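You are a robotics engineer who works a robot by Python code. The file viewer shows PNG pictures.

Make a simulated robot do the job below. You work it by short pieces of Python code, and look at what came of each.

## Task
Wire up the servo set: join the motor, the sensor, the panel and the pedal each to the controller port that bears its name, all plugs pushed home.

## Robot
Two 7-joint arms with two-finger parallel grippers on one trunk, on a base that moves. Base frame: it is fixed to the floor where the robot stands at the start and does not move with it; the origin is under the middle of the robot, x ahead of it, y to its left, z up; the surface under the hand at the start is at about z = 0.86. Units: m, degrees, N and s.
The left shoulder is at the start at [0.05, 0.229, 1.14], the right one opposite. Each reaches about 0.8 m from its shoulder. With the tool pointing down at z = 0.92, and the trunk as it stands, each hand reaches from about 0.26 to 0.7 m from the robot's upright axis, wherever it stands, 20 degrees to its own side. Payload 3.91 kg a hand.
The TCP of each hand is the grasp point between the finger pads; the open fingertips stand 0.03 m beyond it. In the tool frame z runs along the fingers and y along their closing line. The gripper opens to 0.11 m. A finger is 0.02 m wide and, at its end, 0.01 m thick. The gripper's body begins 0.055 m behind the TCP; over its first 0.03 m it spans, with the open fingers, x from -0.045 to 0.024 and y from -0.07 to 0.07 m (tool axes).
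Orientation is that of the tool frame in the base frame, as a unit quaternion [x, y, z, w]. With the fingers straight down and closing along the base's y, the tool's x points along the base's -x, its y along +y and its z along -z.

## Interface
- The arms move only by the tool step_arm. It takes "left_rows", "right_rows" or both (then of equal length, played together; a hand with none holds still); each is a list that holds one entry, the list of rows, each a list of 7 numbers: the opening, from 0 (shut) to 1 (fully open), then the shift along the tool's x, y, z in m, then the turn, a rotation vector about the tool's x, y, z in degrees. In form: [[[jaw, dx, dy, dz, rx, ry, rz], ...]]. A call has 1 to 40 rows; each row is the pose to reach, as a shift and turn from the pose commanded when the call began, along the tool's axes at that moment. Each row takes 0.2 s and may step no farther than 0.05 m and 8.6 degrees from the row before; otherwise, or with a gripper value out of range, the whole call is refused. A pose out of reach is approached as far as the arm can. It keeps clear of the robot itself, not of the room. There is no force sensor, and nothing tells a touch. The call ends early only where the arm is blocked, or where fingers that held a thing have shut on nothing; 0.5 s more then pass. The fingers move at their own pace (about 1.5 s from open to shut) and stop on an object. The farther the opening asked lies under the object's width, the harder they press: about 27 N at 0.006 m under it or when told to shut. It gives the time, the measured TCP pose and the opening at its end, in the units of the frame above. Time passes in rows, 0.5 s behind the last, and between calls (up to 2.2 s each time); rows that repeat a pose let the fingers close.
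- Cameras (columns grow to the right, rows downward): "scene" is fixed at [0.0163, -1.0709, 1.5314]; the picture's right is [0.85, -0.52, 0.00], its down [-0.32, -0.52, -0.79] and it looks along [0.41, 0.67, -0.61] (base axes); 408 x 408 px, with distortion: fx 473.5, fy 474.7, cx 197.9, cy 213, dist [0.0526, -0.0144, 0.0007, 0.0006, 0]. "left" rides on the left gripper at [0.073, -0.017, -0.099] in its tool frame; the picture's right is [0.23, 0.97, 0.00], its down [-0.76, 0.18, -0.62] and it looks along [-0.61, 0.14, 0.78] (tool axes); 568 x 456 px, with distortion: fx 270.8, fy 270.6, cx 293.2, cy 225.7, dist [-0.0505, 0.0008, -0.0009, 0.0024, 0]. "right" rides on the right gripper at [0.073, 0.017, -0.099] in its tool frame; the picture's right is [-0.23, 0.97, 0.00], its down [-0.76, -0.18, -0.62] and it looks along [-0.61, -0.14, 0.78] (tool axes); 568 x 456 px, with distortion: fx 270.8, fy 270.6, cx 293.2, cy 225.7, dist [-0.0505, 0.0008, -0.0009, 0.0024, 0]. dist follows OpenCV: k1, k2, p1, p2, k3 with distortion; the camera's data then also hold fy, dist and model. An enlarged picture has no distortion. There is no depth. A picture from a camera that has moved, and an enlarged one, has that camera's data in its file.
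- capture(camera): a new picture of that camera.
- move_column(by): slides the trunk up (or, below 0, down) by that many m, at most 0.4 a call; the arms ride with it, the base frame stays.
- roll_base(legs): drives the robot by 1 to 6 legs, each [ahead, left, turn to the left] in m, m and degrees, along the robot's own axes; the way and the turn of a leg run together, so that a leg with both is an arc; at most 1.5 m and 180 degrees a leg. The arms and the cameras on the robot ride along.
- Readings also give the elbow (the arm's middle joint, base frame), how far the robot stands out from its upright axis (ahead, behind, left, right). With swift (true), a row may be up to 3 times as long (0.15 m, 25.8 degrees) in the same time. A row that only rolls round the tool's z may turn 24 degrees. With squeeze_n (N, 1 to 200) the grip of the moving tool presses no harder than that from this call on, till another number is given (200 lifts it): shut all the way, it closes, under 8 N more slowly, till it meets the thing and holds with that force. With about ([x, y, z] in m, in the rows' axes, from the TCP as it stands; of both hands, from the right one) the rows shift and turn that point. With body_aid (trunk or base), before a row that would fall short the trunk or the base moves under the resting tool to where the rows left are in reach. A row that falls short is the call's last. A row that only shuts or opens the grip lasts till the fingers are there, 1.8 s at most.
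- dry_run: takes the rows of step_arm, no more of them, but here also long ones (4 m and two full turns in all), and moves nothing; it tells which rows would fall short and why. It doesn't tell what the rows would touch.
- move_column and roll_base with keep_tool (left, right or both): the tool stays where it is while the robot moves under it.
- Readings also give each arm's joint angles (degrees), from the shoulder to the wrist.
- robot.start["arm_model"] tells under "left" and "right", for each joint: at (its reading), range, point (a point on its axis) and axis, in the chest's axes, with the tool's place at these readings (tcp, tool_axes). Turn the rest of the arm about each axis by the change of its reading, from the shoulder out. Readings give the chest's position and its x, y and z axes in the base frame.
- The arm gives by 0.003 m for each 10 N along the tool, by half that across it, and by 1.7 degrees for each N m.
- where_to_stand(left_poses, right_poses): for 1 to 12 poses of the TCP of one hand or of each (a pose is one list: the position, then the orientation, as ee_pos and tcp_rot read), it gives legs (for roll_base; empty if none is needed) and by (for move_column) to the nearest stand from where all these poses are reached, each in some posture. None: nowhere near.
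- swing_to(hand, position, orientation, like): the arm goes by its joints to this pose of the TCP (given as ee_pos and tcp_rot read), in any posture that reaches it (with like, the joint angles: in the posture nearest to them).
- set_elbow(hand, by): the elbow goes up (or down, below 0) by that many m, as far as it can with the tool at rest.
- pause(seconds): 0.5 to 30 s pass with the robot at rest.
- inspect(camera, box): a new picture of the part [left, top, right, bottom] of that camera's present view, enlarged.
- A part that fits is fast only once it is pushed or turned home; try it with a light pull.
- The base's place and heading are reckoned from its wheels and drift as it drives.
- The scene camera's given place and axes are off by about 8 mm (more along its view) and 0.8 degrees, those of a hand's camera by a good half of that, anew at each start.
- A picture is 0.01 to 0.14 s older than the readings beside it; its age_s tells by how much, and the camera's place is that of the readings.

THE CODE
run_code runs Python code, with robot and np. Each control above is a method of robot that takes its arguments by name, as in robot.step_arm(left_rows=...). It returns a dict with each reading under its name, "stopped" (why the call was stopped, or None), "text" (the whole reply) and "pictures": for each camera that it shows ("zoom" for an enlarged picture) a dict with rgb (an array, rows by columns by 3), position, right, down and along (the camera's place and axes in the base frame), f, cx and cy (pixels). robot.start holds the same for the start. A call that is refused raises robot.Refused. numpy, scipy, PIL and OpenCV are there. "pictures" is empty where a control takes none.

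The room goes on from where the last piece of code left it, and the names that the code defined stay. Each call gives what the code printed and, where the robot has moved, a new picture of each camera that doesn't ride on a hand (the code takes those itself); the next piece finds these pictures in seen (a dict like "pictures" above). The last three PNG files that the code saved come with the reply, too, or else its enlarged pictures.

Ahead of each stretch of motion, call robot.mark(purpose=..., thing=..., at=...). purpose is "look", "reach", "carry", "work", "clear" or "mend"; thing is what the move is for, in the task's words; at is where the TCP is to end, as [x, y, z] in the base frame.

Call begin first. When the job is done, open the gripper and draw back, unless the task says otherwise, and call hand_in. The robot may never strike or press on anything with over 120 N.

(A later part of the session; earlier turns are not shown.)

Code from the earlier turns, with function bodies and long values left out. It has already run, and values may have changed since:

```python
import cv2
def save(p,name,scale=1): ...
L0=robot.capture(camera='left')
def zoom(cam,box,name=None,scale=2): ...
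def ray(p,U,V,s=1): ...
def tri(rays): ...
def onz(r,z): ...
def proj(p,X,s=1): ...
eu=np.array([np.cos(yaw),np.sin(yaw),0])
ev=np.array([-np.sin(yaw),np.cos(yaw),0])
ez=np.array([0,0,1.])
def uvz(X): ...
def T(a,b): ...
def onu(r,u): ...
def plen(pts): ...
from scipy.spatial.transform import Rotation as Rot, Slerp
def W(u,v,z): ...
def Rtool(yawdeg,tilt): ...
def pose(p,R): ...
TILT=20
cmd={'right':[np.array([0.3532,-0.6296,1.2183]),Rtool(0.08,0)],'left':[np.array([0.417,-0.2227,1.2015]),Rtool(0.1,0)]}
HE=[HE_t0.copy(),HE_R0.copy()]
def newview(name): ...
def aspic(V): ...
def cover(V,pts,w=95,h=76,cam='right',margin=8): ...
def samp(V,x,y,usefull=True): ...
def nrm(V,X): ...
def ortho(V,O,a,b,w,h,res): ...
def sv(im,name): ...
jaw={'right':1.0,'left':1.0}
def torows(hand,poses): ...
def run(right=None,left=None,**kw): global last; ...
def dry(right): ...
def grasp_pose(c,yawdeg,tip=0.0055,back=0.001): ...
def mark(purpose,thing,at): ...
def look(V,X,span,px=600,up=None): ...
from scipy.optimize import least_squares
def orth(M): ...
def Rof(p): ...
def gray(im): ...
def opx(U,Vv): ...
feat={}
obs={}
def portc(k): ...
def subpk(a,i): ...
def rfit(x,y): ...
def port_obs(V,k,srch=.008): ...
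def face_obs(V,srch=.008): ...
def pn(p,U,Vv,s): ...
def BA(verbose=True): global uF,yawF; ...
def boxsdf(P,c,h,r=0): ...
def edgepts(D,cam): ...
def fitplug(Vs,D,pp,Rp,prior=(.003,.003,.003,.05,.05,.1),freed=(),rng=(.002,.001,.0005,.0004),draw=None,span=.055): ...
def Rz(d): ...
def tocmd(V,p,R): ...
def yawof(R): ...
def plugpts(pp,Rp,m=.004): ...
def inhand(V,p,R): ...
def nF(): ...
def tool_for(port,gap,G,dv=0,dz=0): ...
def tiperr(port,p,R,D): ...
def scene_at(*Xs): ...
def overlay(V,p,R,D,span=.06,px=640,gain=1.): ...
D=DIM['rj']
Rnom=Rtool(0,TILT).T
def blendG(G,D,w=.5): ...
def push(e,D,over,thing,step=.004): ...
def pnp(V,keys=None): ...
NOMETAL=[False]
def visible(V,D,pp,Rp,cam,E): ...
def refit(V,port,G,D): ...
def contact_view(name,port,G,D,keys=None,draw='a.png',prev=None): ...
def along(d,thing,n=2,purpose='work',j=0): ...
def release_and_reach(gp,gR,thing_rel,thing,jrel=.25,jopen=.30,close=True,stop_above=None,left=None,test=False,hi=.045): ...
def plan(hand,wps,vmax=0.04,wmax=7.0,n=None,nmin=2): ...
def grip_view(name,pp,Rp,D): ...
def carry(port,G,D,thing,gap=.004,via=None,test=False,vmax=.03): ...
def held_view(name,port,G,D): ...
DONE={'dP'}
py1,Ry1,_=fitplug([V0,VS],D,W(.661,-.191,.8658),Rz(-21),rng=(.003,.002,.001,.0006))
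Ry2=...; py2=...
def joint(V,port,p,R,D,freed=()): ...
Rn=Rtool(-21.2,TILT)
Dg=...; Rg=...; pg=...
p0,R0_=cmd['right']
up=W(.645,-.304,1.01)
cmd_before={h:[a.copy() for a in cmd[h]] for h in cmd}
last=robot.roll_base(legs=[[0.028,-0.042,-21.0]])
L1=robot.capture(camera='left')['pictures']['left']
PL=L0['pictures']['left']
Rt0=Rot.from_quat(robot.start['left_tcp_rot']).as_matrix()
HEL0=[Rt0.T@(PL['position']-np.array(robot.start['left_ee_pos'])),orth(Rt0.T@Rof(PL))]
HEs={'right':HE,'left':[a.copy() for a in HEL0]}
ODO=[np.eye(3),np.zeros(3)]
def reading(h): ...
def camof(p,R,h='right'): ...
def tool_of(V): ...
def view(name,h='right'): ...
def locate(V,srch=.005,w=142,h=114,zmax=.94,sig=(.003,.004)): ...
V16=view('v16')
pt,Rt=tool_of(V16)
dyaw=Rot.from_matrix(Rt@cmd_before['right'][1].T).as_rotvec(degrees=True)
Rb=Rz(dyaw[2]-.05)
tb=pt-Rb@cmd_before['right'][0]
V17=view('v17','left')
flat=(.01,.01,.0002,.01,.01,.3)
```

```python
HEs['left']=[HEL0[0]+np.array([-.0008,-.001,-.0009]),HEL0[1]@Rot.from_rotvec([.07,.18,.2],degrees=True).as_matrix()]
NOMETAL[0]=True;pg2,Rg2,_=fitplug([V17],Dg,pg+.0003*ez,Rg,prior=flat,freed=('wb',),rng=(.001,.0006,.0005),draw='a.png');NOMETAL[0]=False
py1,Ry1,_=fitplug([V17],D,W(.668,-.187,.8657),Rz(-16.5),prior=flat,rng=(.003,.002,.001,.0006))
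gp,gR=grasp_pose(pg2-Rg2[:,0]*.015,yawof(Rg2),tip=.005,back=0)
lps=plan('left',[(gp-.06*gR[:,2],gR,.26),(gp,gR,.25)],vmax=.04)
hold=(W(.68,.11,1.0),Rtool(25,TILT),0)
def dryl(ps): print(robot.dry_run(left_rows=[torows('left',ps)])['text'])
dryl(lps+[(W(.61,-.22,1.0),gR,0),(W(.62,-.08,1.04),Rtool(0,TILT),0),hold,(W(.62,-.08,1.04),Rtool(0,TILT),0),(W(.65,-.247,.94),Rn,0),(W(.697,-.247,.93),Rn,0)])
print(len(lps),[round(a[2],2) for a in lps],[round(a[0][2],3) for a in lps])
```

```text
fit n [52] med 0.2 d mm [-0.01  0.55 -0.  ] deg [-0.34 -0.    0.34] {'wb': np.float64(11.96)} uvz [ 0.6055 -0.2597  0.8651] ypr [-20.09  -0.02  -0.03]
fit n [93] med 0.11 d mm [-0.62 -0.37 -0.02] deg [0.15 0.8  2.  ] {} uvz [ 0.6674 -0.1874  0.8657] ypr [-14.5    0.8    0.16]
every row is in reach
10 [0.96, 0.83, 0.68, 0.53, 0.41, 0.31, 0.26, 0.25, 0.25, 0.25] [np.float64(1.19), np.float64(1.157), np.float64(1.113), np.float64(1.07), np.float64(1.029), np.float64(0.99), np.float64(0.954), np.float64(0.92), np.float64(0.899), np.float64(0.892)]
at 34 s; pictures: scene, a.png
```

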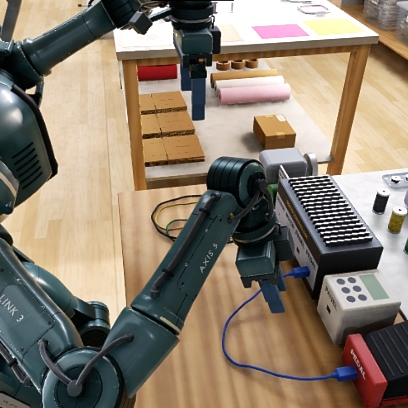

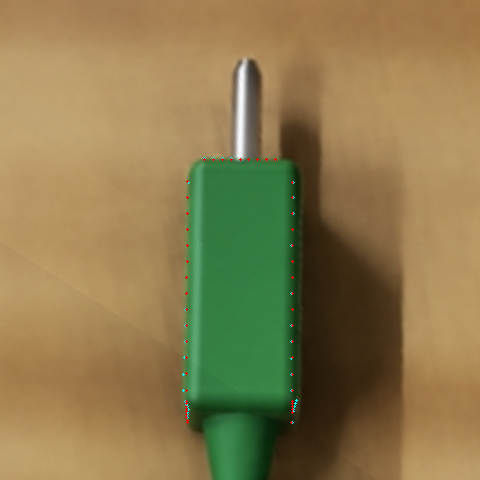

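```python
gp,gR=grasp_pose(pg-Rg[:,0]*.015,yawof(Rg),tip=.005,back=0)
lps=[(a,b,max(.25,1-.2*(i+1))) for i,(a,b,_) in enumerate(plan('left',[(gp-.06*gR[:,2],gR,.26),(gp,gR,.25)],vmax=.04))]
mark('reach',"sensor's plug",gp)
run(left=lps+[(gp,gR,0.)])
V18=view('v18','left');save(V18['full'],'l.png',1.5);cover(V18,plugpts(pg,Rg,.006),cam='left')
V18['sc']=scene_at(pg)
sv(np.hstack([overlay(V18['sc'],pg,Rg,Dg,px=560),overlay(V18,pg,Rg,Dg,span=.06,gain=1.3,px=560)]),'a.png')
```

```text
left rows 11 stopped None err uvz mm [1.  6.5 0.2] rot [-0.11 -0.13  0.64] grip 0.0118 q [93.8, 8.1, -106.7, 94.0, -108.2, 73.1, -88.3] elbow [0.446, -0.1437, 1.1549] chest z 1.1396
at 37 s; pictures: scene, l.png, a.png
```

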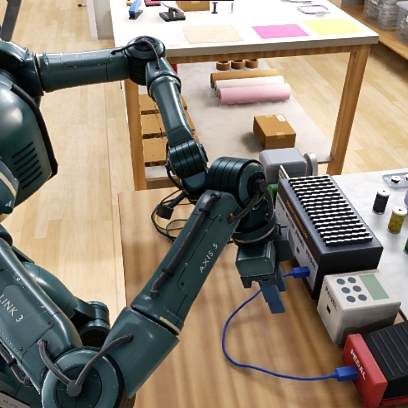

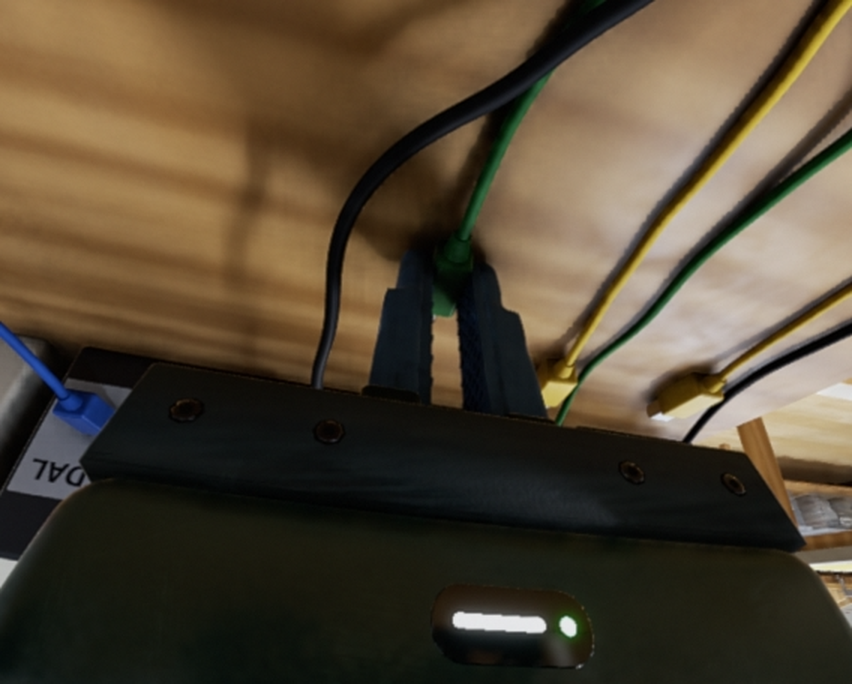

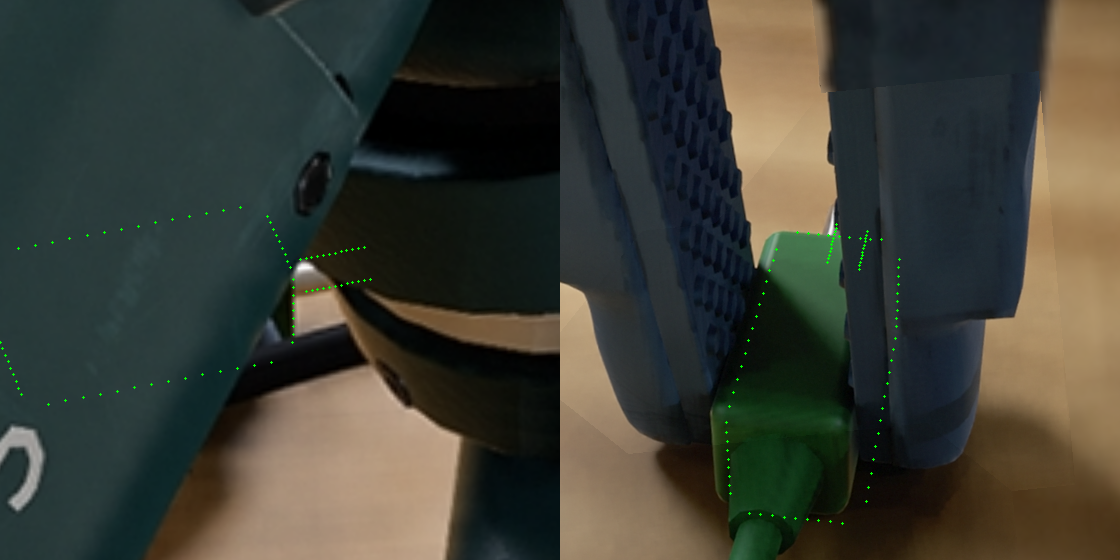

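```python
def run(right=None,left=None,**kw):
    global last
    a={}
    if right: a['right_rows']=[torows('right',right)]
    if left: a['left_rows']=[torows('left',left)]
    last=robot.step_arm(**a,**kw)
    for h,ps in (('right',right),('left',left)):
        if ps:
            cmd[h]=[ps[-1][0].copy(),ps[-1][1].copy()];jaw[h]=ps[-1][2];rp,rR=reading(h)
            print(h,'rows',len(ps),'stopped',last['stopped'],'err mm',np.round(uvz(rp-cmd[h][0])*1e3,1),'rot',np.round(uvz(Rot.from_matrix(rR@cmd[h][1].T).as_rotvec(degrees=True)),2),'grip',last[h+'_grip_width'],'q',last[h+'_joint angles'],'elbow uvz',np.round(uvz(np.array(last[h+'_elbow'])),3))
p0,R0_=cmd['left']
lw=[(W(.60,-.245,.95),R0_,0),(W(.625,-.13,1.03),Rtool(-10,TILT),0),(W(.68,.11,1.0),Rtool(25,TILT),0)]
lps=plan('left',lw,vmax=.035);n=len(lps)
rps=[(cmd['right'][0],cmd['right'][1],jaw['right'])]*4+plan('right',[(W(.60,-.25,.985),Rtool(-16,TILT),.25)],n=n-4)
print(n,min(np.linalg.norm(a[0]-b[0]) for a,b in zip(lps,rps)))
print(robot.dry_run(left_rows=[torows('left',lps)],right_rows=[torows('right',rps)])['text'])
mark('carry',"sensor's plug, lifting its lead off the yellow cable",lw[-1][0])
run(rps,lps)
V19=view('v19');save(V19['full'],'r.png',2)
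```

```text
16 0.29711201657081154
every row is in reach
right rows 16 stopped None err mm [-0.7 -1.8  0. ] rot [ 0.1  -0.08  0.11] grip 0.0271 q [77.2, 17.8, -70.6, 99.1, 60.6, -99.9, 67.8] elbow uvz [ 0.458 -0.533  1.081]
left rows 16 stopped None err mm [-2.8 -0.9 -0.2] rot [ 0.13  0.12 -0.23] grip 0.0118 q [104.8, 47.8, -105.3, 83.8, -99.5, 84.1, -97.9] elbow uvz [0.373 0.217 1.191]
at 41 s; pictures: scene, r.png
```

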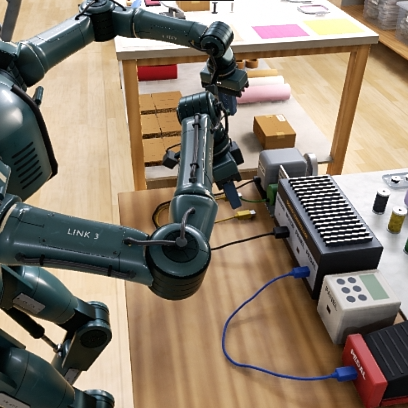

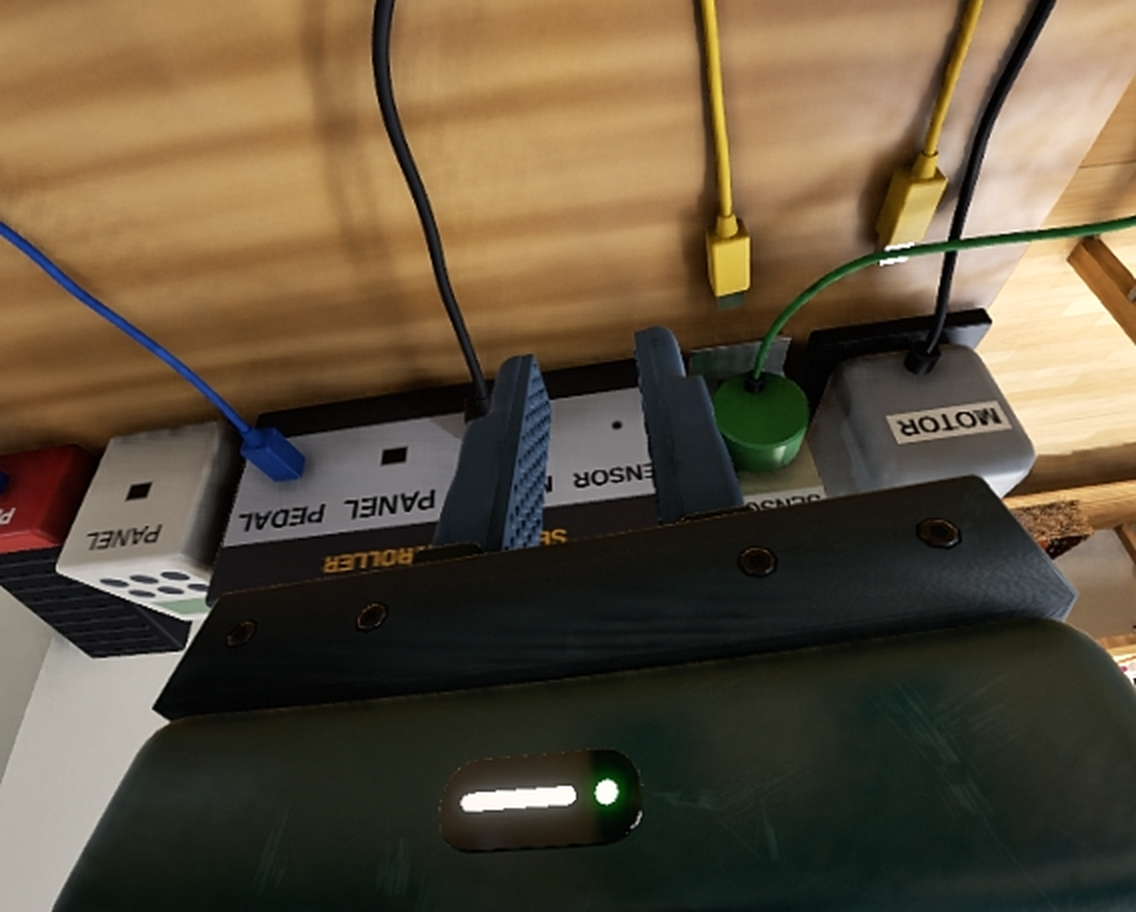

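```python
locate(V19,zmax=.98)
cover(V19,plugpts(py1,Ry1,.012)+plugpts(py2,Ry2,.008))
P=aspic(V19)
print(uvz(onz(ray(P,730,293,2),.872)),uvz(onz(ray(P,727,237,2),.872)))
V19['sc']=scene_at(py1,W(.66,-.1,.9))
f=onz(ray(P,730,293,2),.872);f[2]=.8657
py1,Ry1,_=fitplug([V19,V19['sc']],D,f,Ry1,prior=(.01,.01,.002,.02,.03,.3),rng=(.004,.002,.001,.0006),draw='a.png')
im,_,tpx=look(V19['sc'],W(.67,-.16,.88),.16,700);im=np.ascontiguousarray(im)
for px in [(757,378),(765,345),(790,305),(830,275),(880,256),(950,245),(1050,234)]:
    o=[]
    for z,c in ((.88,(255,0,0)),(.89,(0,0,255)),(.90,(255,0,255)),(.91,(0,255,255))):
        X=onz(ray(P,*px,2),z);cv2.circle(im,tuple(int(a) for a in tpx(nrm(V19['sc'],X))),3,c,-1);o.append(np.round(uvz(X)[:2],3))
    print(o)
sv(im,'b.png')
```

```text
pnp 26 ['cS', 'cN0', 'nP0'] rms 0.59 max 2.4 tool-cmd mm [ 1.43 -2.32 -1.31] deg [ 0.02 -0.02 -0.  ]
[ 0.6696 -0.1882  0.872 ] [ 0.639  -0.1922  0.872 ]
fit n [91, 88] med 0.17 d mm [ 1.18  1.15 -0.31] deg [0.24 0.36 0.62] {} uvz [ 0.6706 -0.1869  0.8654] ypr [-13.88   1.15   0.42]
[array([ 0.724, -0.171]), array([ 0.711, -0.175]), array([ 0.698, -0.179]), array([ 0.685, -0.183])]
[array([ 0.699, -0.17 ]), array([ 0.687, -0.174]), array([ 0.676, -0.179]), array([ 0.664, -0.183])]
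[array([ 0.674, -0.163]), array([ 0.664, -0.167]), array([ 0.654, -0.172]), array([ 0.643, -0.177])]
[array([ 0.66 , -0.148]), array([ 0.65 , -0.154]), array([ 0.641, -0.159]), array([ 0.631, -0.165])]
[array([ 0.653, -0.129]), array([ 0.644, -0.136]), array([ 0.635, -0.142]), array([ 0.626, -0.149])]
[array([ 0.652, -0.1  ]), array([ 0.643, -0.108]), array([ 0.634, -0.117]), array([ 0.625, -0.125])]
[array([ 0.653, -0.057]), array([ 0.644, -0.068]), array([ 0.635, -0.079]), array([ 0.626, -0.089])]
at 41 s; pictures: a.png, b.png
```

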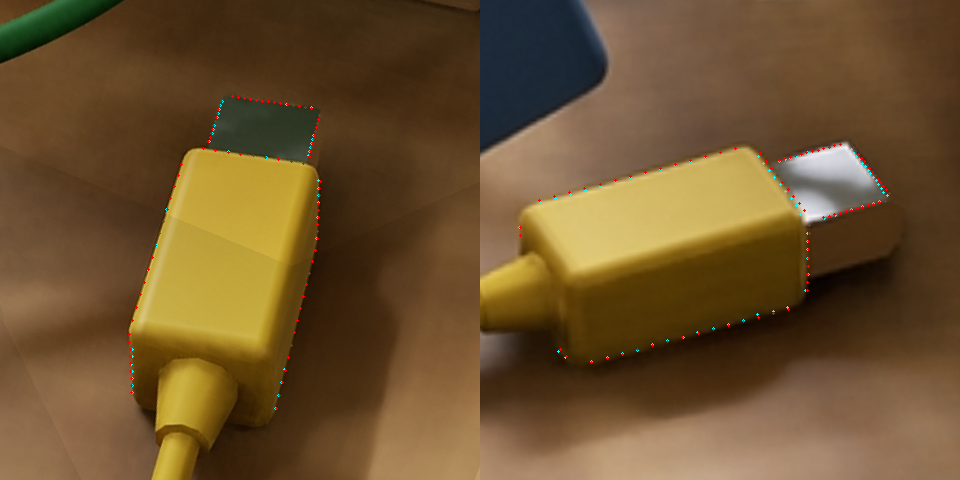

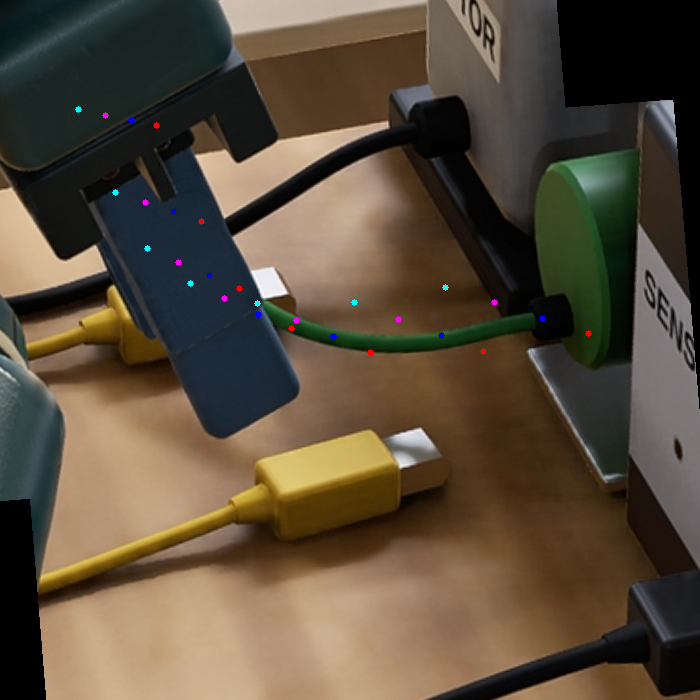

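```python
def rebase(V,w=1.):
    h=V['hand'];pt,Rt=tool_of(V);d=(pt-V['cmd'][0])*w;cmd[h][0]=cmd[h][0]+d;V['cmd'][0]=V['cmd'][0]+d
rebase(V19,.8)
gp,gR=grasp_pose(py1-Ry1[:,0]*.015,yawof(Ry1),tip=.005,back=.002)
ps=plan('right',[(gp-.05*gR[:,2],gR,.22),(gp-.03*gR[:,2],gR,.22),(gp,gR,.22)],vmax=.028)
mark('reach','yellow cable plug for the PANEL port',gp)
run(ps+[(gp,gR,0.)])
V20,G=grip_view('v20',py1,Ry1,D);save(V20['full'],'r.png',1.5)
```

```text
right rows 7 stopped None err mm [-3.4  1.9  1.1] rot [-0.05  0.18 -0.14] grip 0.0147 q [71.9, 5.9, -77.8, 78.5, 52.7, -86.6, 61.9] elbow uvz [ 0.461 -0.469  1.046]
expected [-16.41   0.    34.62]
fit n [50] med 0.15 d mm [-0.08 -0.08 -0.1 ] deg [ 0.01  1.09 -0.36] {} uvz [ 0.6705 -0.1869  0.8653] ypr [-14.24   1.09   0.01]
in hand mm [-16.29   0.02  34.68] ypr [-0.36  1.09  0.01]
at 43 s; pictures: scene, a.png, r.png
```

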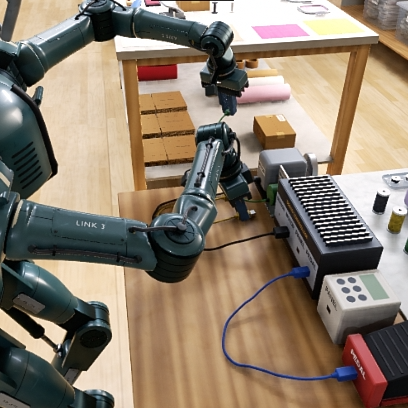

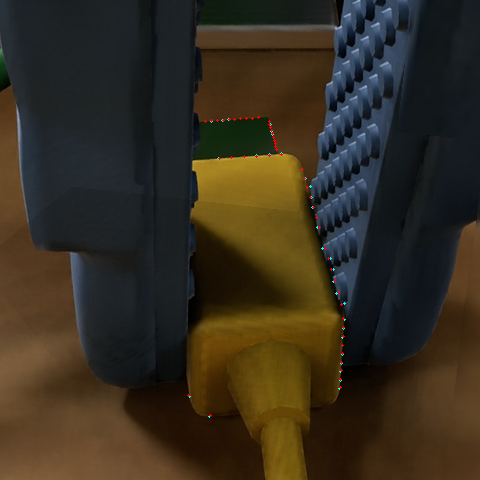

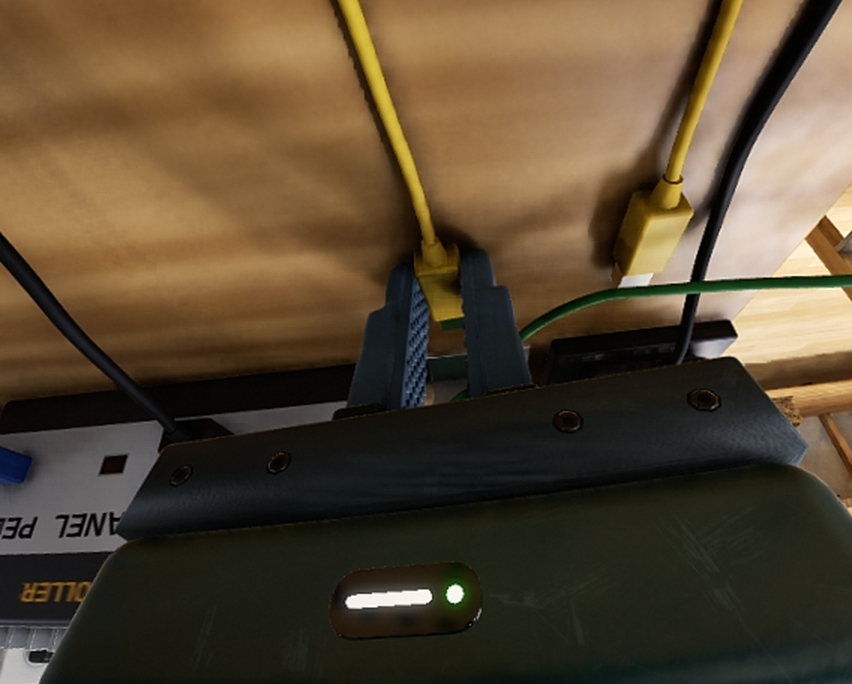

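```python
p0,R0_=cmd['right']
via=[(W(.636,-.207,.935),Rtool(-15,TILT),0),(W(.638,-.27,.972),Rtool(-19,TILT),0),(W(.645,-.345,.967),Rn,0)]
carry('cN',G,D,'yellow cable plug to the PANEL port',via=via)
def held_view(name,port,G,D,h='right'):
    V=view(name,h);pt,Rt=tool_of(V)
    cover(V,plugpts(pt+Rt@G[0],Rt@G[1],m=.008),cam=h);locate(V);pt,Rt=tool_of(V)
    p,R,_=fitplug([V],D,pt+Rt@G[0],Rt@G[1],prior=(.002,.001,.002,.01,.05,.01),rng=(.0012,.0006,.0004))
    Gn=inhand(V,p,R);e=tiperr(port,p,R,D)
    V['sc']=scene_at(p)
    sv(np.hstack([overlay(V['sc'],p,R,D,gain=1.3,px=560),overlay(V,p,R,D,span=.05,gain=1.6,px=560)]),'a.png')
    return V,p,R,Gn,e
V21,p,R,G21,e=held_view('v21','cN',G,D);save(V21['full'],'r.png',1.5)
```

```text
right rows 11 stopped None err mm [-3.2  0.7  0.4] rot [ 0.01  0.07 -0.  ] grip 0.0147 q [72.8, 30.7, -71.5, 91.5, 58.2, -88.1, 55.8] elbow uvz [ 0.433 -0.595  1.065]
pnp 12 ['cS', 'nP0'] rms 0.28 max 0.6 tool-cmd mm [-1.89  0.37 -0.41] deg [-0.    0.08 -0.09]
fit n [46] med 0.13 d mm [ 0.55 -0.05 -0.39] deg [ 0.2  -0.08  0.16] {} uvz [ 0.6979 -0.3619  0.9029] ypr [-21.27   0.54   0.21]
in hand mm [-16.67  -0.03  35.24] ypr [-0.2   1.    0.21]
tip - port (in,left,up) mm [-5.38  0.28 -0.86] ypr [-0.11  0.54  0.21]
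at 46 s; pictures: scene, a.png, r.png
```

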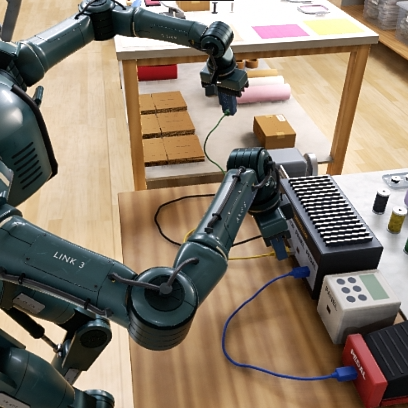

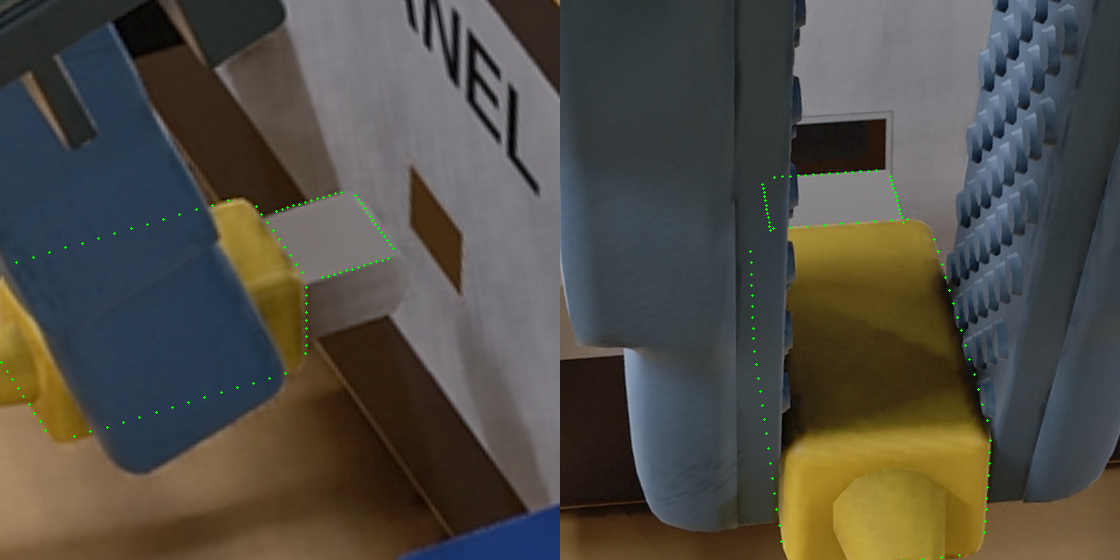

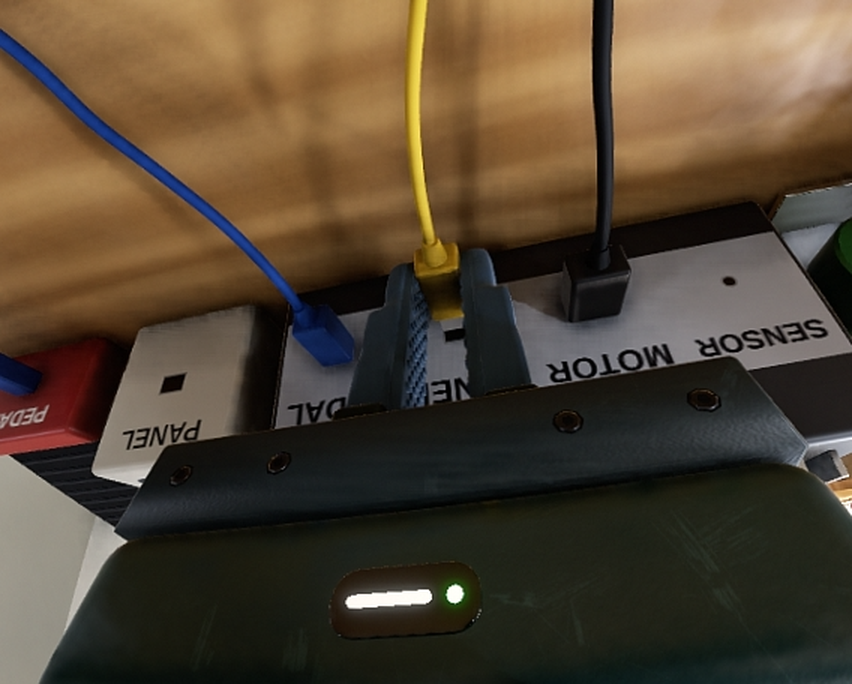

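```python
def push(e,D,over,thing,step=.004,h='right'):
    F=Rz(yawF);p0,R0_=cmd[h];tot=-e[0]+D['Lt']+over
    lat=-e[1]*F[:,1]-e[2]*ez;d0=max(-e[0]-.0025,.0005)
    ps=[(p0+lat+d*F[:,0],R0_,0) for d in np.linspace(d0,tot,int(np.ceil((tot-d0)/step))+1)]
    mark('work',thing,ps[-1][0]);run(**{h:ps})
def along(d,thing,n=2,purpose='work',j=0,h='right'):
    p0,R0_=cmd[h];ps=[(p0+nF()*d*(i+1)/n,R0_,j) for i in range(n)];mark(purpose,thing,ps[-1][0]);run(**{h:ps})
def contact_view(name,port,G,D,prev=None,h='right'):
    V=view(name,h);V['c'],V['R']=camof(V['cmd'][0],orth(V['cmd'][1]+2*V['read'][1]),h);pt,Rt=tool_of(V)
    cover(V,plugpts(pt+Rt@G[0],Rt@G[1],m=.008),cam=h);locate(V,.006)
    p,R,Gn=refit(V,port,G,D);V['sc']=scene_at(portc(port));ims=[]
    for U in ([prev] if prev else [])+[V]:
        ims+=[255*(np.clip(look(U['sc'],portc(port),.05,400)[0],0,255)/255)**.65,255*(np.clip(look(U,portc(port)-.008*nF(),.05,400)[0],0,255)/255)**.6]
    sv(np.hstack(ims),'a.png');return V,p,R,Gn
push(e,D,.003,'yellow cable plug into the PANEL port')
V22,p,R,_=contact_view('v22','cN',G21,D)
if ((p-portc('cN'))@nF())>-.001:
    along(-.0048,'light pull on the yellow plug in the PANEL port')
    V23,p,R,_=contact_view('v23','cN',G21,D,prev=V22)
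save(robot.capture(camera='left')['pictures']['left'],'l.png',1)
zoom('scene',[145,150,275,280],'b.png',2);
```

```text
right rows 6 stopped None err mm [-5.6  1.  -0.8] rot [-0.11  0.87 -0.12] grip 0.0147 q [73.8, 28.1, -71.2, 85.1, 58.9, -87.6, 52.3] elbow uvz [ 0.438 -0.585  1.064]
pnp 20 ['cS', 'nP0'] rms 0.6 max 1.8 tool-cmd mm [-4.55  0.76  0.11] deg [-0.11  0.86 -0.18]
fit n [23] med 0.07 d mm [-0.12  0.02 -0.02] deg [-0.   -0.47 -0.  ] {} uvz [ 0.7162 -0.3618  0.9038] ypr [-21.36   0.85   0.09]
in hand mm [-16.55  -0.01  35.22] ypr [-0.2   0.53  0.21]
body front - port (in,left,up) mm [-0.15  0.35  0.25] if no slip [-0.03  0.33  0.27]
right rows 2 stopped None err mm [-1.1  0.9 -1.2] rot [-0.19  0.03 -0.15] grip 0.0147 q [73.5, 28.6, -71.2, 86.2, 58.2, -87.1, 52.9] elbow uvz [ 0.436 -0.584  1.064]
pnp 20 ['cS', 'nP0'] rms 0.46 max 1.7 tool-cmd mm [ 0.48  0.69 -0.31] deg [-0.02  0.18 -0.12]
fit n [26] med 0.09 d mm [-0.15  0.03  0.01] deg [-0.01 -0.46 -0.  ] {} uvz [ 0.7167 -0.3618  0.9038] ypr [-21.3    0.18   0.18]
in hand mm [-16.54  -0.    35.18] ypr [-0.2   0.54  0.21]
body front - port (in,left,up) mm [0.38 0.35 0.18] if no slip [0.52 0.32 0.17]
at 48 s; pictures: scene, a.png, l.png, b.png
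```

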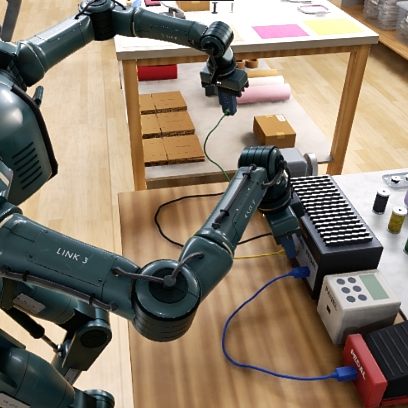

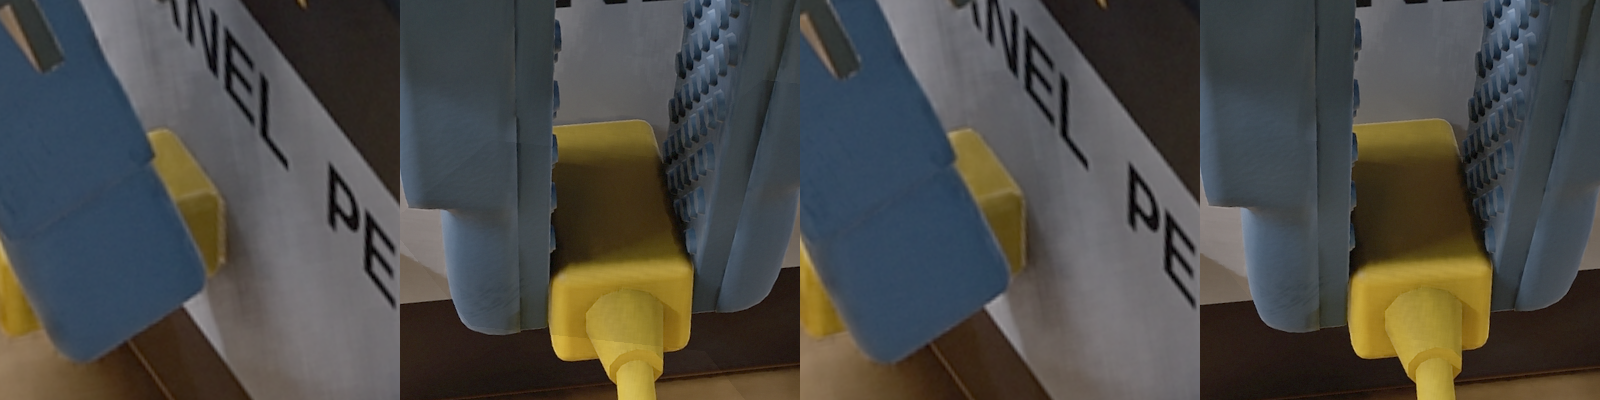

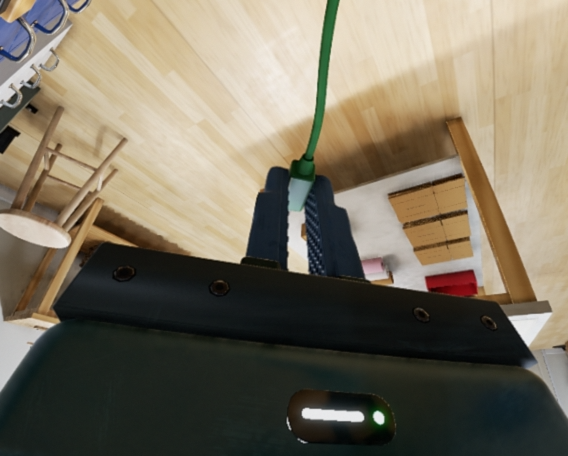

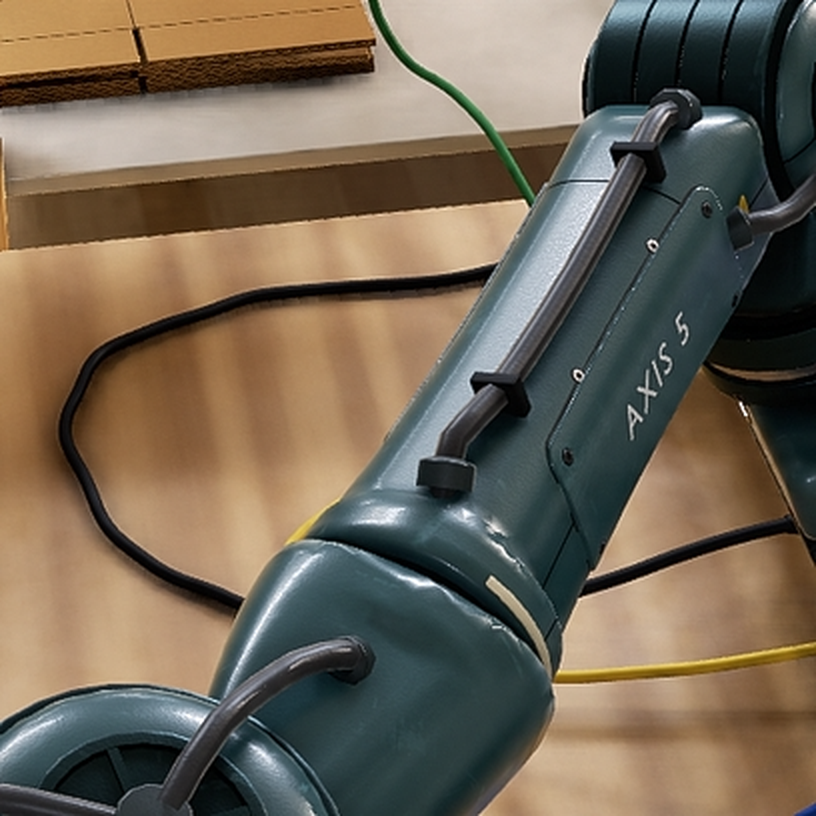

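```python
DONE.add('cN');rebase(V21,.7)
p0,R0_=cmd['right']
mark('clear','yellow plug in the PANEL port',p0+W(-.016,0,.034));run([(p0,R0_,.25)])
mark('reach','yellow cable plug for the panel',W(.625,-.125,.893))
run(plan('right',[(p0+W(-.016,0,.034),R0_,.25),(W(.595,-.25,.995),Rtool(-12,TILT),.25)],vmax=.035))
V24=view('v24');save(V24['full'],'r.png',2)
```

```text
right rows 1 stopped None err mm [-1.2  1.3  0.2] rot [ 0.03 -0.04  0.  ] grip 0.028 q [73.4, 28.7, -71.2, 86.6, 58.1, -87.1, 53.1] elbow uvz [ 0.438 -0.586  1.069]
right rows 7 stopped None err mm [-2.3  2.7  1.8] rot [ 0.07 -0.24 -0.15] grip 0.028 q [78.9, 18.1, -70.4, 100.5, 62.8, -99.8, 65.6] elbow uvz [ 0.463 -0.535  1.085]
at 50 s; pictures: scene, r.png
```

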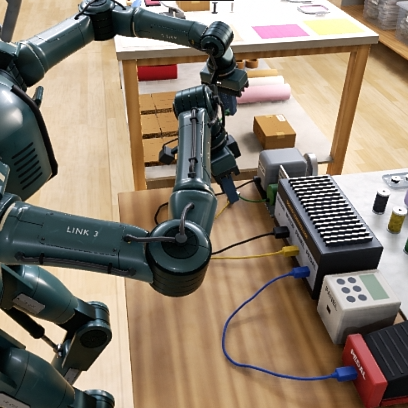

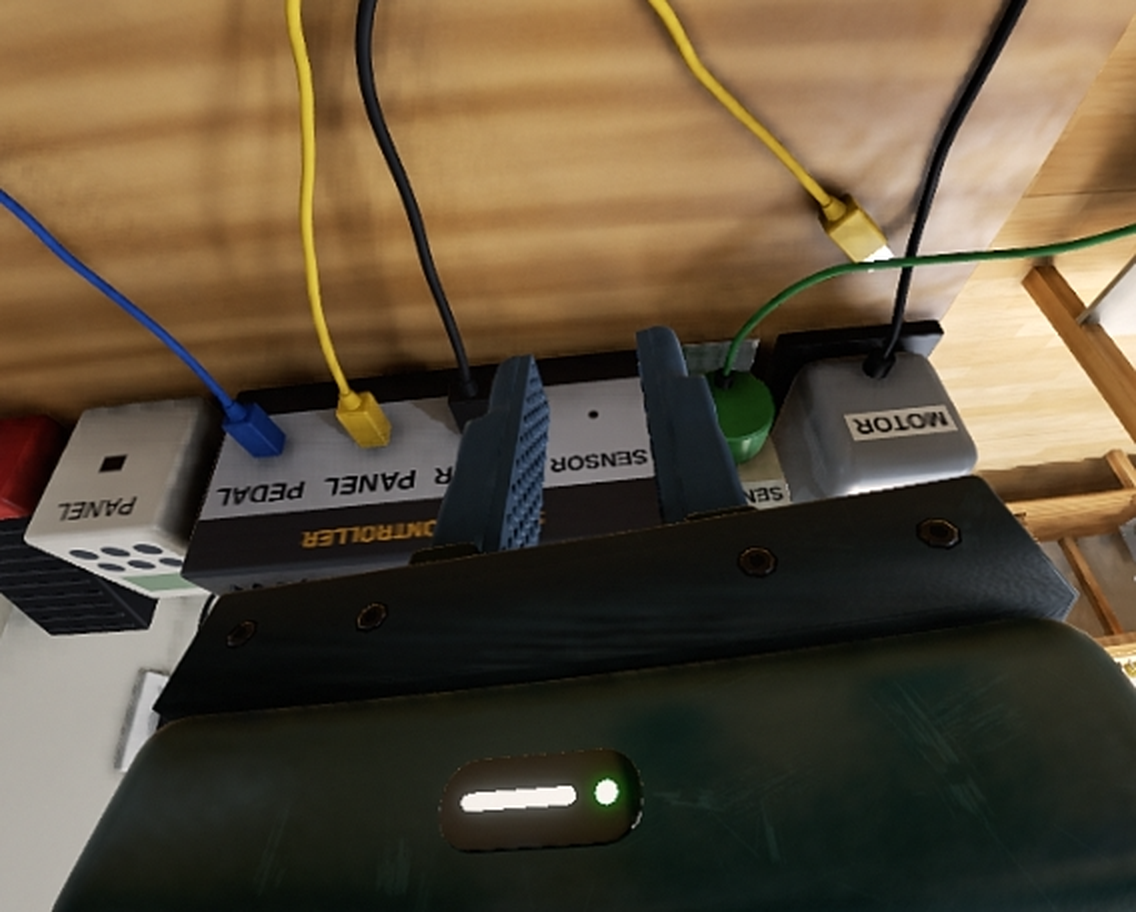

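```python
def _vis(V,D,pp,Rp,cam,E):
    keep=[];ts=np.linspace(-.04,.06,101)
    if 'cmd' in V:
        pt,Rt=tool_of(V);g=max(V.get('grip',.11)/2,D['wb']/2);sg=-1 if V.get('hand')=='left' else 1
    for i,(p,d,tag) in enumerate(E):
        if tag is None: continue
        v=cam-p;v/=np.linalg.norm(v);P=p+ts[:,None]*v
        xr=P[:,0]+D['Lb'];rad=np.where(xr>-.010,.0052,.003)
        if (np.where(xr<0,np.hypot(P[:,1],P[:,2])-rad,1)<.0004).any(): continue
        if tag=='m' and boxsdf(P[ts>0],[-D['Lb']/2,0,0],[D['Lb']/2,D['wb']/2,D['hb']/2],D['r']).min()<.0005: continue
        if 'cmd' in V:
            Q=((P[ts>-.0005]@Rp.T+pp)-pt)@Rt
            if boxsdf(Q,[0,sg*(g+.008),-.015],[.0105,.008,.046]).min()<.0008: continue
            if boxsdf(Q,[0,-sg*(g+.0095),-.015],[.0105,.008,.046]).min()<0: continue
        keep.append(i)
    return keep
locate(V24,zmax=.98);P=aspic(V24)
f=onz(ray(P,872,252,2),.872);b=onz(ray(P,842,220,2),.872);f[2]=.8657;R_=Rz(np.degrees(np.arctan2(f[1]-b[1],f[0]-b[0])))
cover(V24,plugpts(f,R_,.008))
py2,Ry2,_=fitplug([V24],D,f,R_,prior=(.01,.01,.0005,.05,.03,.3),rng=(.003,.002,.001,.0006),draw='b.png')
HEs['left'][0]=HEs['left'][0]+np.array([0,-.0016,0])
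V25=view('v25','left');pt,Rt=tool_of(V25);a=(pg-V18['cmd'][0])@V18['cmd'][1];print(a)
cover(V25,plugpts(pt+Rt@a,Rt@Rnom,.006),cam='left')
Dg.update(Lb=.030,wb=.013,hb=.013)
NOMETAL[0]=True;p,R,_=fitplug([V25],Dg,pt+Rt@a,Rt@Rnom,prior=(.002,.002,.002,.01,.05,.01),rng=(.002,.001,.0005,.0004),draw='a.png');NOMETAL[0]=False
Gg=inhand(V25,p,R)
```

```text
pnp 23 ['cS', 'nP0'] rms 0.64 max 2.1 tool-cmd mm [0.16 0.98 0.99] deg [ 0.05 -0.21 -0.17]
fit n [80] med 0.22 d mm [ 3.83 -0.81 -1.14] deg [-0.4  -0.07 -0.52] {} uvz [ 0.657  -0.1104  0.8646] ypr [25.57 -0.07 -0.4 ]
[-0.0144 -0.      0.0344]
fit n [26] med 0.38 d mm [ 2.73  0.21 -1.83] deg [-0.16 -0.2  -0.33] {} uvz [0.6992 0.1303 0.9707] ypr [24.67 -0.2  -0.16]
in hand mm [-16.29   0.21  37.08] ypr [-0.33 -0.2  -0.16]
at 50 s; pictures: b.png, a.png
```

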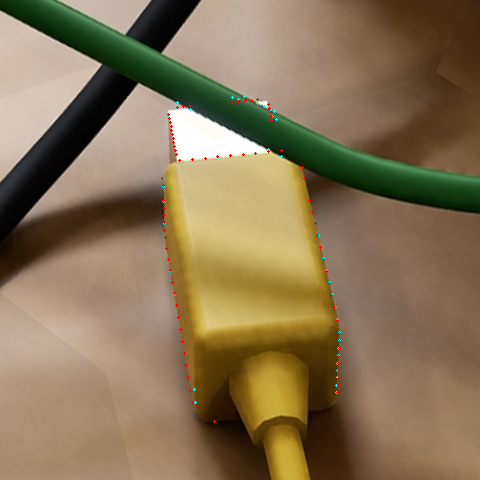

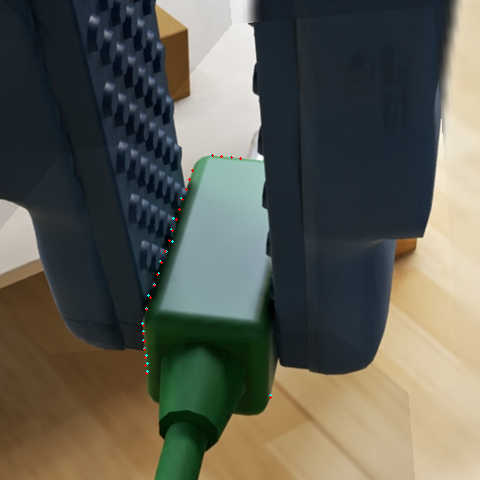

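```python
Ga=(a.copy(),Rnom)
p2,R2=tool_for('cS',Dg['Lt']+.006,Ga)
lw=[(W(.63,-.10,1.03),Rtool(-8,TILT),0),(W(.635,-.225,.965),Rn,0),(p2-.016*nF()+.001*ez,R2,0),(p2,R2,0)]
lps=plan('left',lw,vmax=.035);n=len(lps)
rps=plan('right',[(W(.52,-.41,1.0),Rtool(-5,TILT),.25)],n=7);rps+=[rps[-1]]*(n-7)
print(n,min(np.linalg.norm(a_[0]-b_[0]) for a_,b_ in zip(lps,rps)))
t=robot.dry_run(left_rows=[torows('left',lps)],right_rows=[torows('right',rps)])['text'];print(t)
if t.startswith('every'):
    mark('carry',"sensor's plug to the SENSOR port",p2);run(rps,lps)
    V26=view('v26','left');pt,Rt=tool_of(V26);p,R=pt+Rt@Ga[0],Rt@Ga[1]
    cover(V26,plugpts(p,R,.008),cam='left');locate(V26,.006)
    V27=view('v27');cover(V27,plugpts(p,R,.012));locate(V27,.006,zmax=.98);save(V27['full'],'r.png',2)
    V26['sc']=scene_at(p)
    sv(np.hstack([overlay(U,p,R,Dg,gain=1.3,px=520) for U in (V26['sc'],V27,V26)]),'a.png')
```

```text
15 0.21812465058037803
every row is in reach
right rows 15 stopped None err mm [-2.1  1.4  1.4] rot [ 0.15  0.11 -0.13] grip 0.028 q [72.6, 52.8, -61.4, 128.3, 74.1, -96.1, 53.3] elbow uvz [ 0.36  -0.693  1.09 ]
left rows 15 stopped None err mm [-0.9  0.4  0.5] rot [-0.23  0.31  0.04] grip 0.0118 q [95.0, 6.7, -102.9, 74.2, -100.7, 72.1, -108.9] elbow uvz [0.467 0.019 1.16 ]
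pnp 8 [] rms 0.39 max 0.9 tool-cmd mm [-0.97 -0.77  0.47] deg [-0.1  -0.    0.11]
pnp 17 ['nP0'] rms 0.32 max 1.2 tool-cmd mm [-0.02  0.83  0.58] deg [ 0.21 -0.   -0.04]
at 53 s; pictures: scene, r.png, a.png
```

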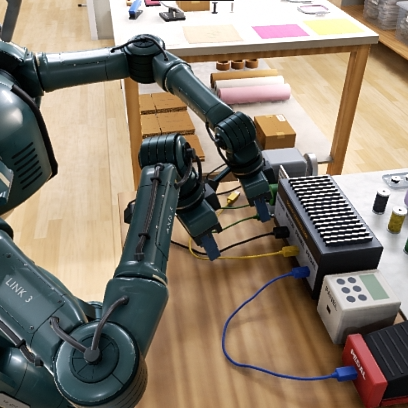

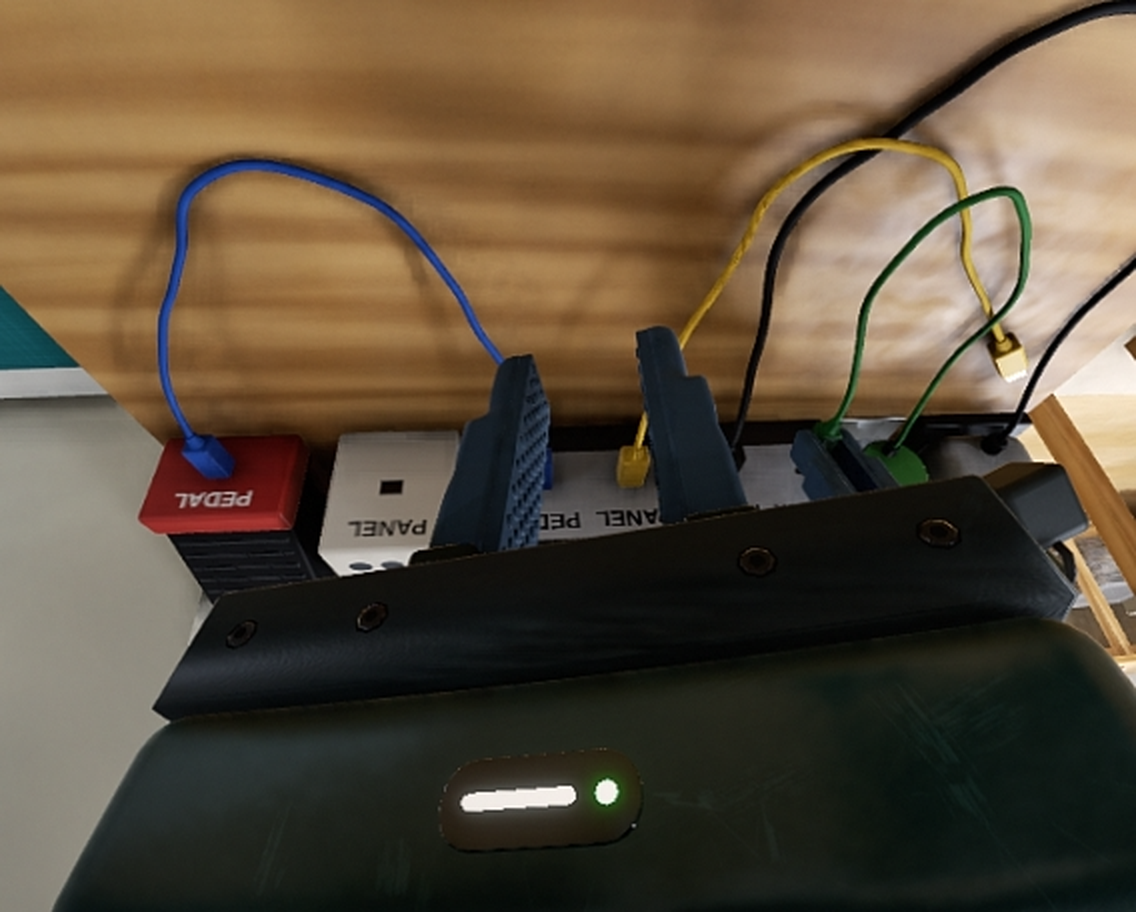

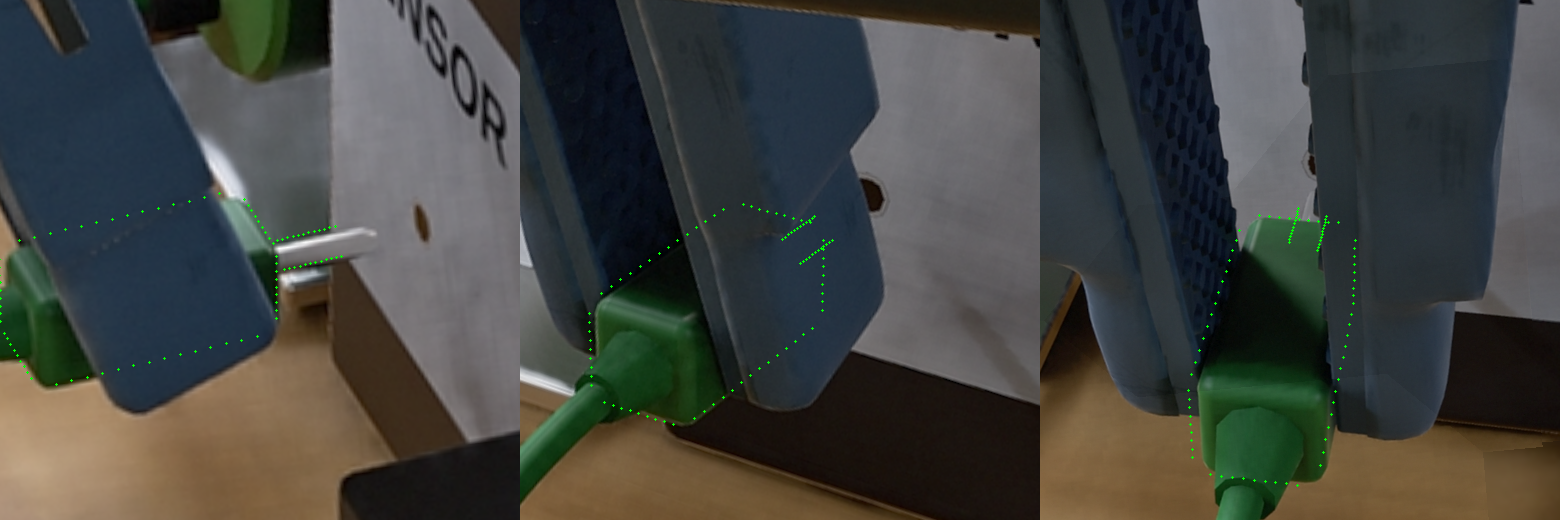

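```python
_samp0=samp;CHROMA=[False]
def samp(V,x,y,usefull=True):
    im,ok=_samp0(V,x,y,usefull)
    if CHROMA[0] and not usefull: im=2.5*np.stack([im[...,1]-im[...,0],im[...,1]-im[...,2],0*im[...,0]],-1)
    return im,ok
OCC=[None]
def visible(V,D,pp,Rp,cam,E):
    if OCC[0] is not None and V is not OCC[0]:
        k=_vis({},D,pp,Rp,cam,E);pt,Rt=tool_of(OCC[0]);o=[]
        for i in k:
            v=cam-E[i][0];v/=np.linalg.norm(v);Q=(((E[i][0]+np.linspace(.001,.06,80)[:,None]*v)@Rp.T+pp)-pt)@Rt
            if boxsdf(Q,[0,-D['wb']/2-.007,-.015],[.0105,.007,.046]).min()>.0008:o.append(i)
        k=o
    else: k=_vis(V,D,pp,Rp,cam,E)
    return [i for i in k if not(NOMETAL[0] and E[i][2]=='m')]
NOMETAL[0]=True;OCC[0]=V26
for ch in (False,True):
    CHROMA[0]=ch
    p3,R3,Dg2=fitplug([V26,V27,V26['sc']],Dg,p-.0006*ev,R,prior=(.002,.002,.002,.01,.02,.01),freed=('Lb','wb','hb'),rng=(.0012,.0008,.0005),draw='b.png')
    G26=inhand(V26,p3,R3);e=tiperr('cS',p3,R3,Dg2)
NOMETAL[0]=False;CHROMA[0]=False;OCC[0]=None
ims=[]
for U in (V26['sc'],V26):
    im,_,tpx=look(U,portc('cS')-.009*nF(),.026,700);im=np.ascontiguousarray(im*1.2)
    for t in np.arange(0,.0141,.002): cv2.circle(im,tuple(int(round(x)) for x in tpx(nrm(U,p3+R3[:,0]*t))),2,(255,0,0),-1)
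    for t in np.arange(0,.021,.002): cv2.circle(im,tuple(int(round(x)) for x in tpx(nrm(U,portc('cS')-nF()*t))),2,(0,255,255),-1)
    for t in np.arange(0,6.28,.4): cv2.circle(im,tuple(int(round(x)) for x in tpx(nrm(U,portc('cS')+.0023*(ev*np.cos(t)+ez*np.sin(t))))),1,(0,255,0),-1)
    ims.append(im)
sv(np.hstack(ims),'a.png')
```

```text
fit n [17, 9, 24] med 0.4 d mm [-0.07  0.53 -0.06] deg [-0.93  0.22  1.59] {'Lb': np.float64(29.9), 'wb': np.float64(12.63), 'hb': np.float64(12.94)} uvz [ 0.6961 -0.2465  0.9035] ypr [-19.57   0.23  -0.92]
in hand mm [-15.     0.7   35.24] ypr [ 1.47  0.23 -0.83]
tip - port (in,left,up) mm [-6.08  0.32 -0.12] ypr [ 1.58  0.23 -0.92]
fit n [15, 10, 24] med 0.14 d mm [-0.05 -0.15  0.03] deg [-0.18  0.31  0.15] {'Lb': np.float64(29.95), 'wb': np.float64(12.76), 'hb': np.float64(12.69)} uvz [ 0.6961 -0.2472  0.9036] ypr [-21.01   0.31  -0.18]
in hand mm [-15.06   0.03  35.17] ypr [ 0.04  0.31 -0.08]
tip - port (in,left,up) mm [-6.05 -0.71 -0.05] ypr [ 0.15  0.31 -0.18]
at 53 s; pictures: b.png, a.png
```

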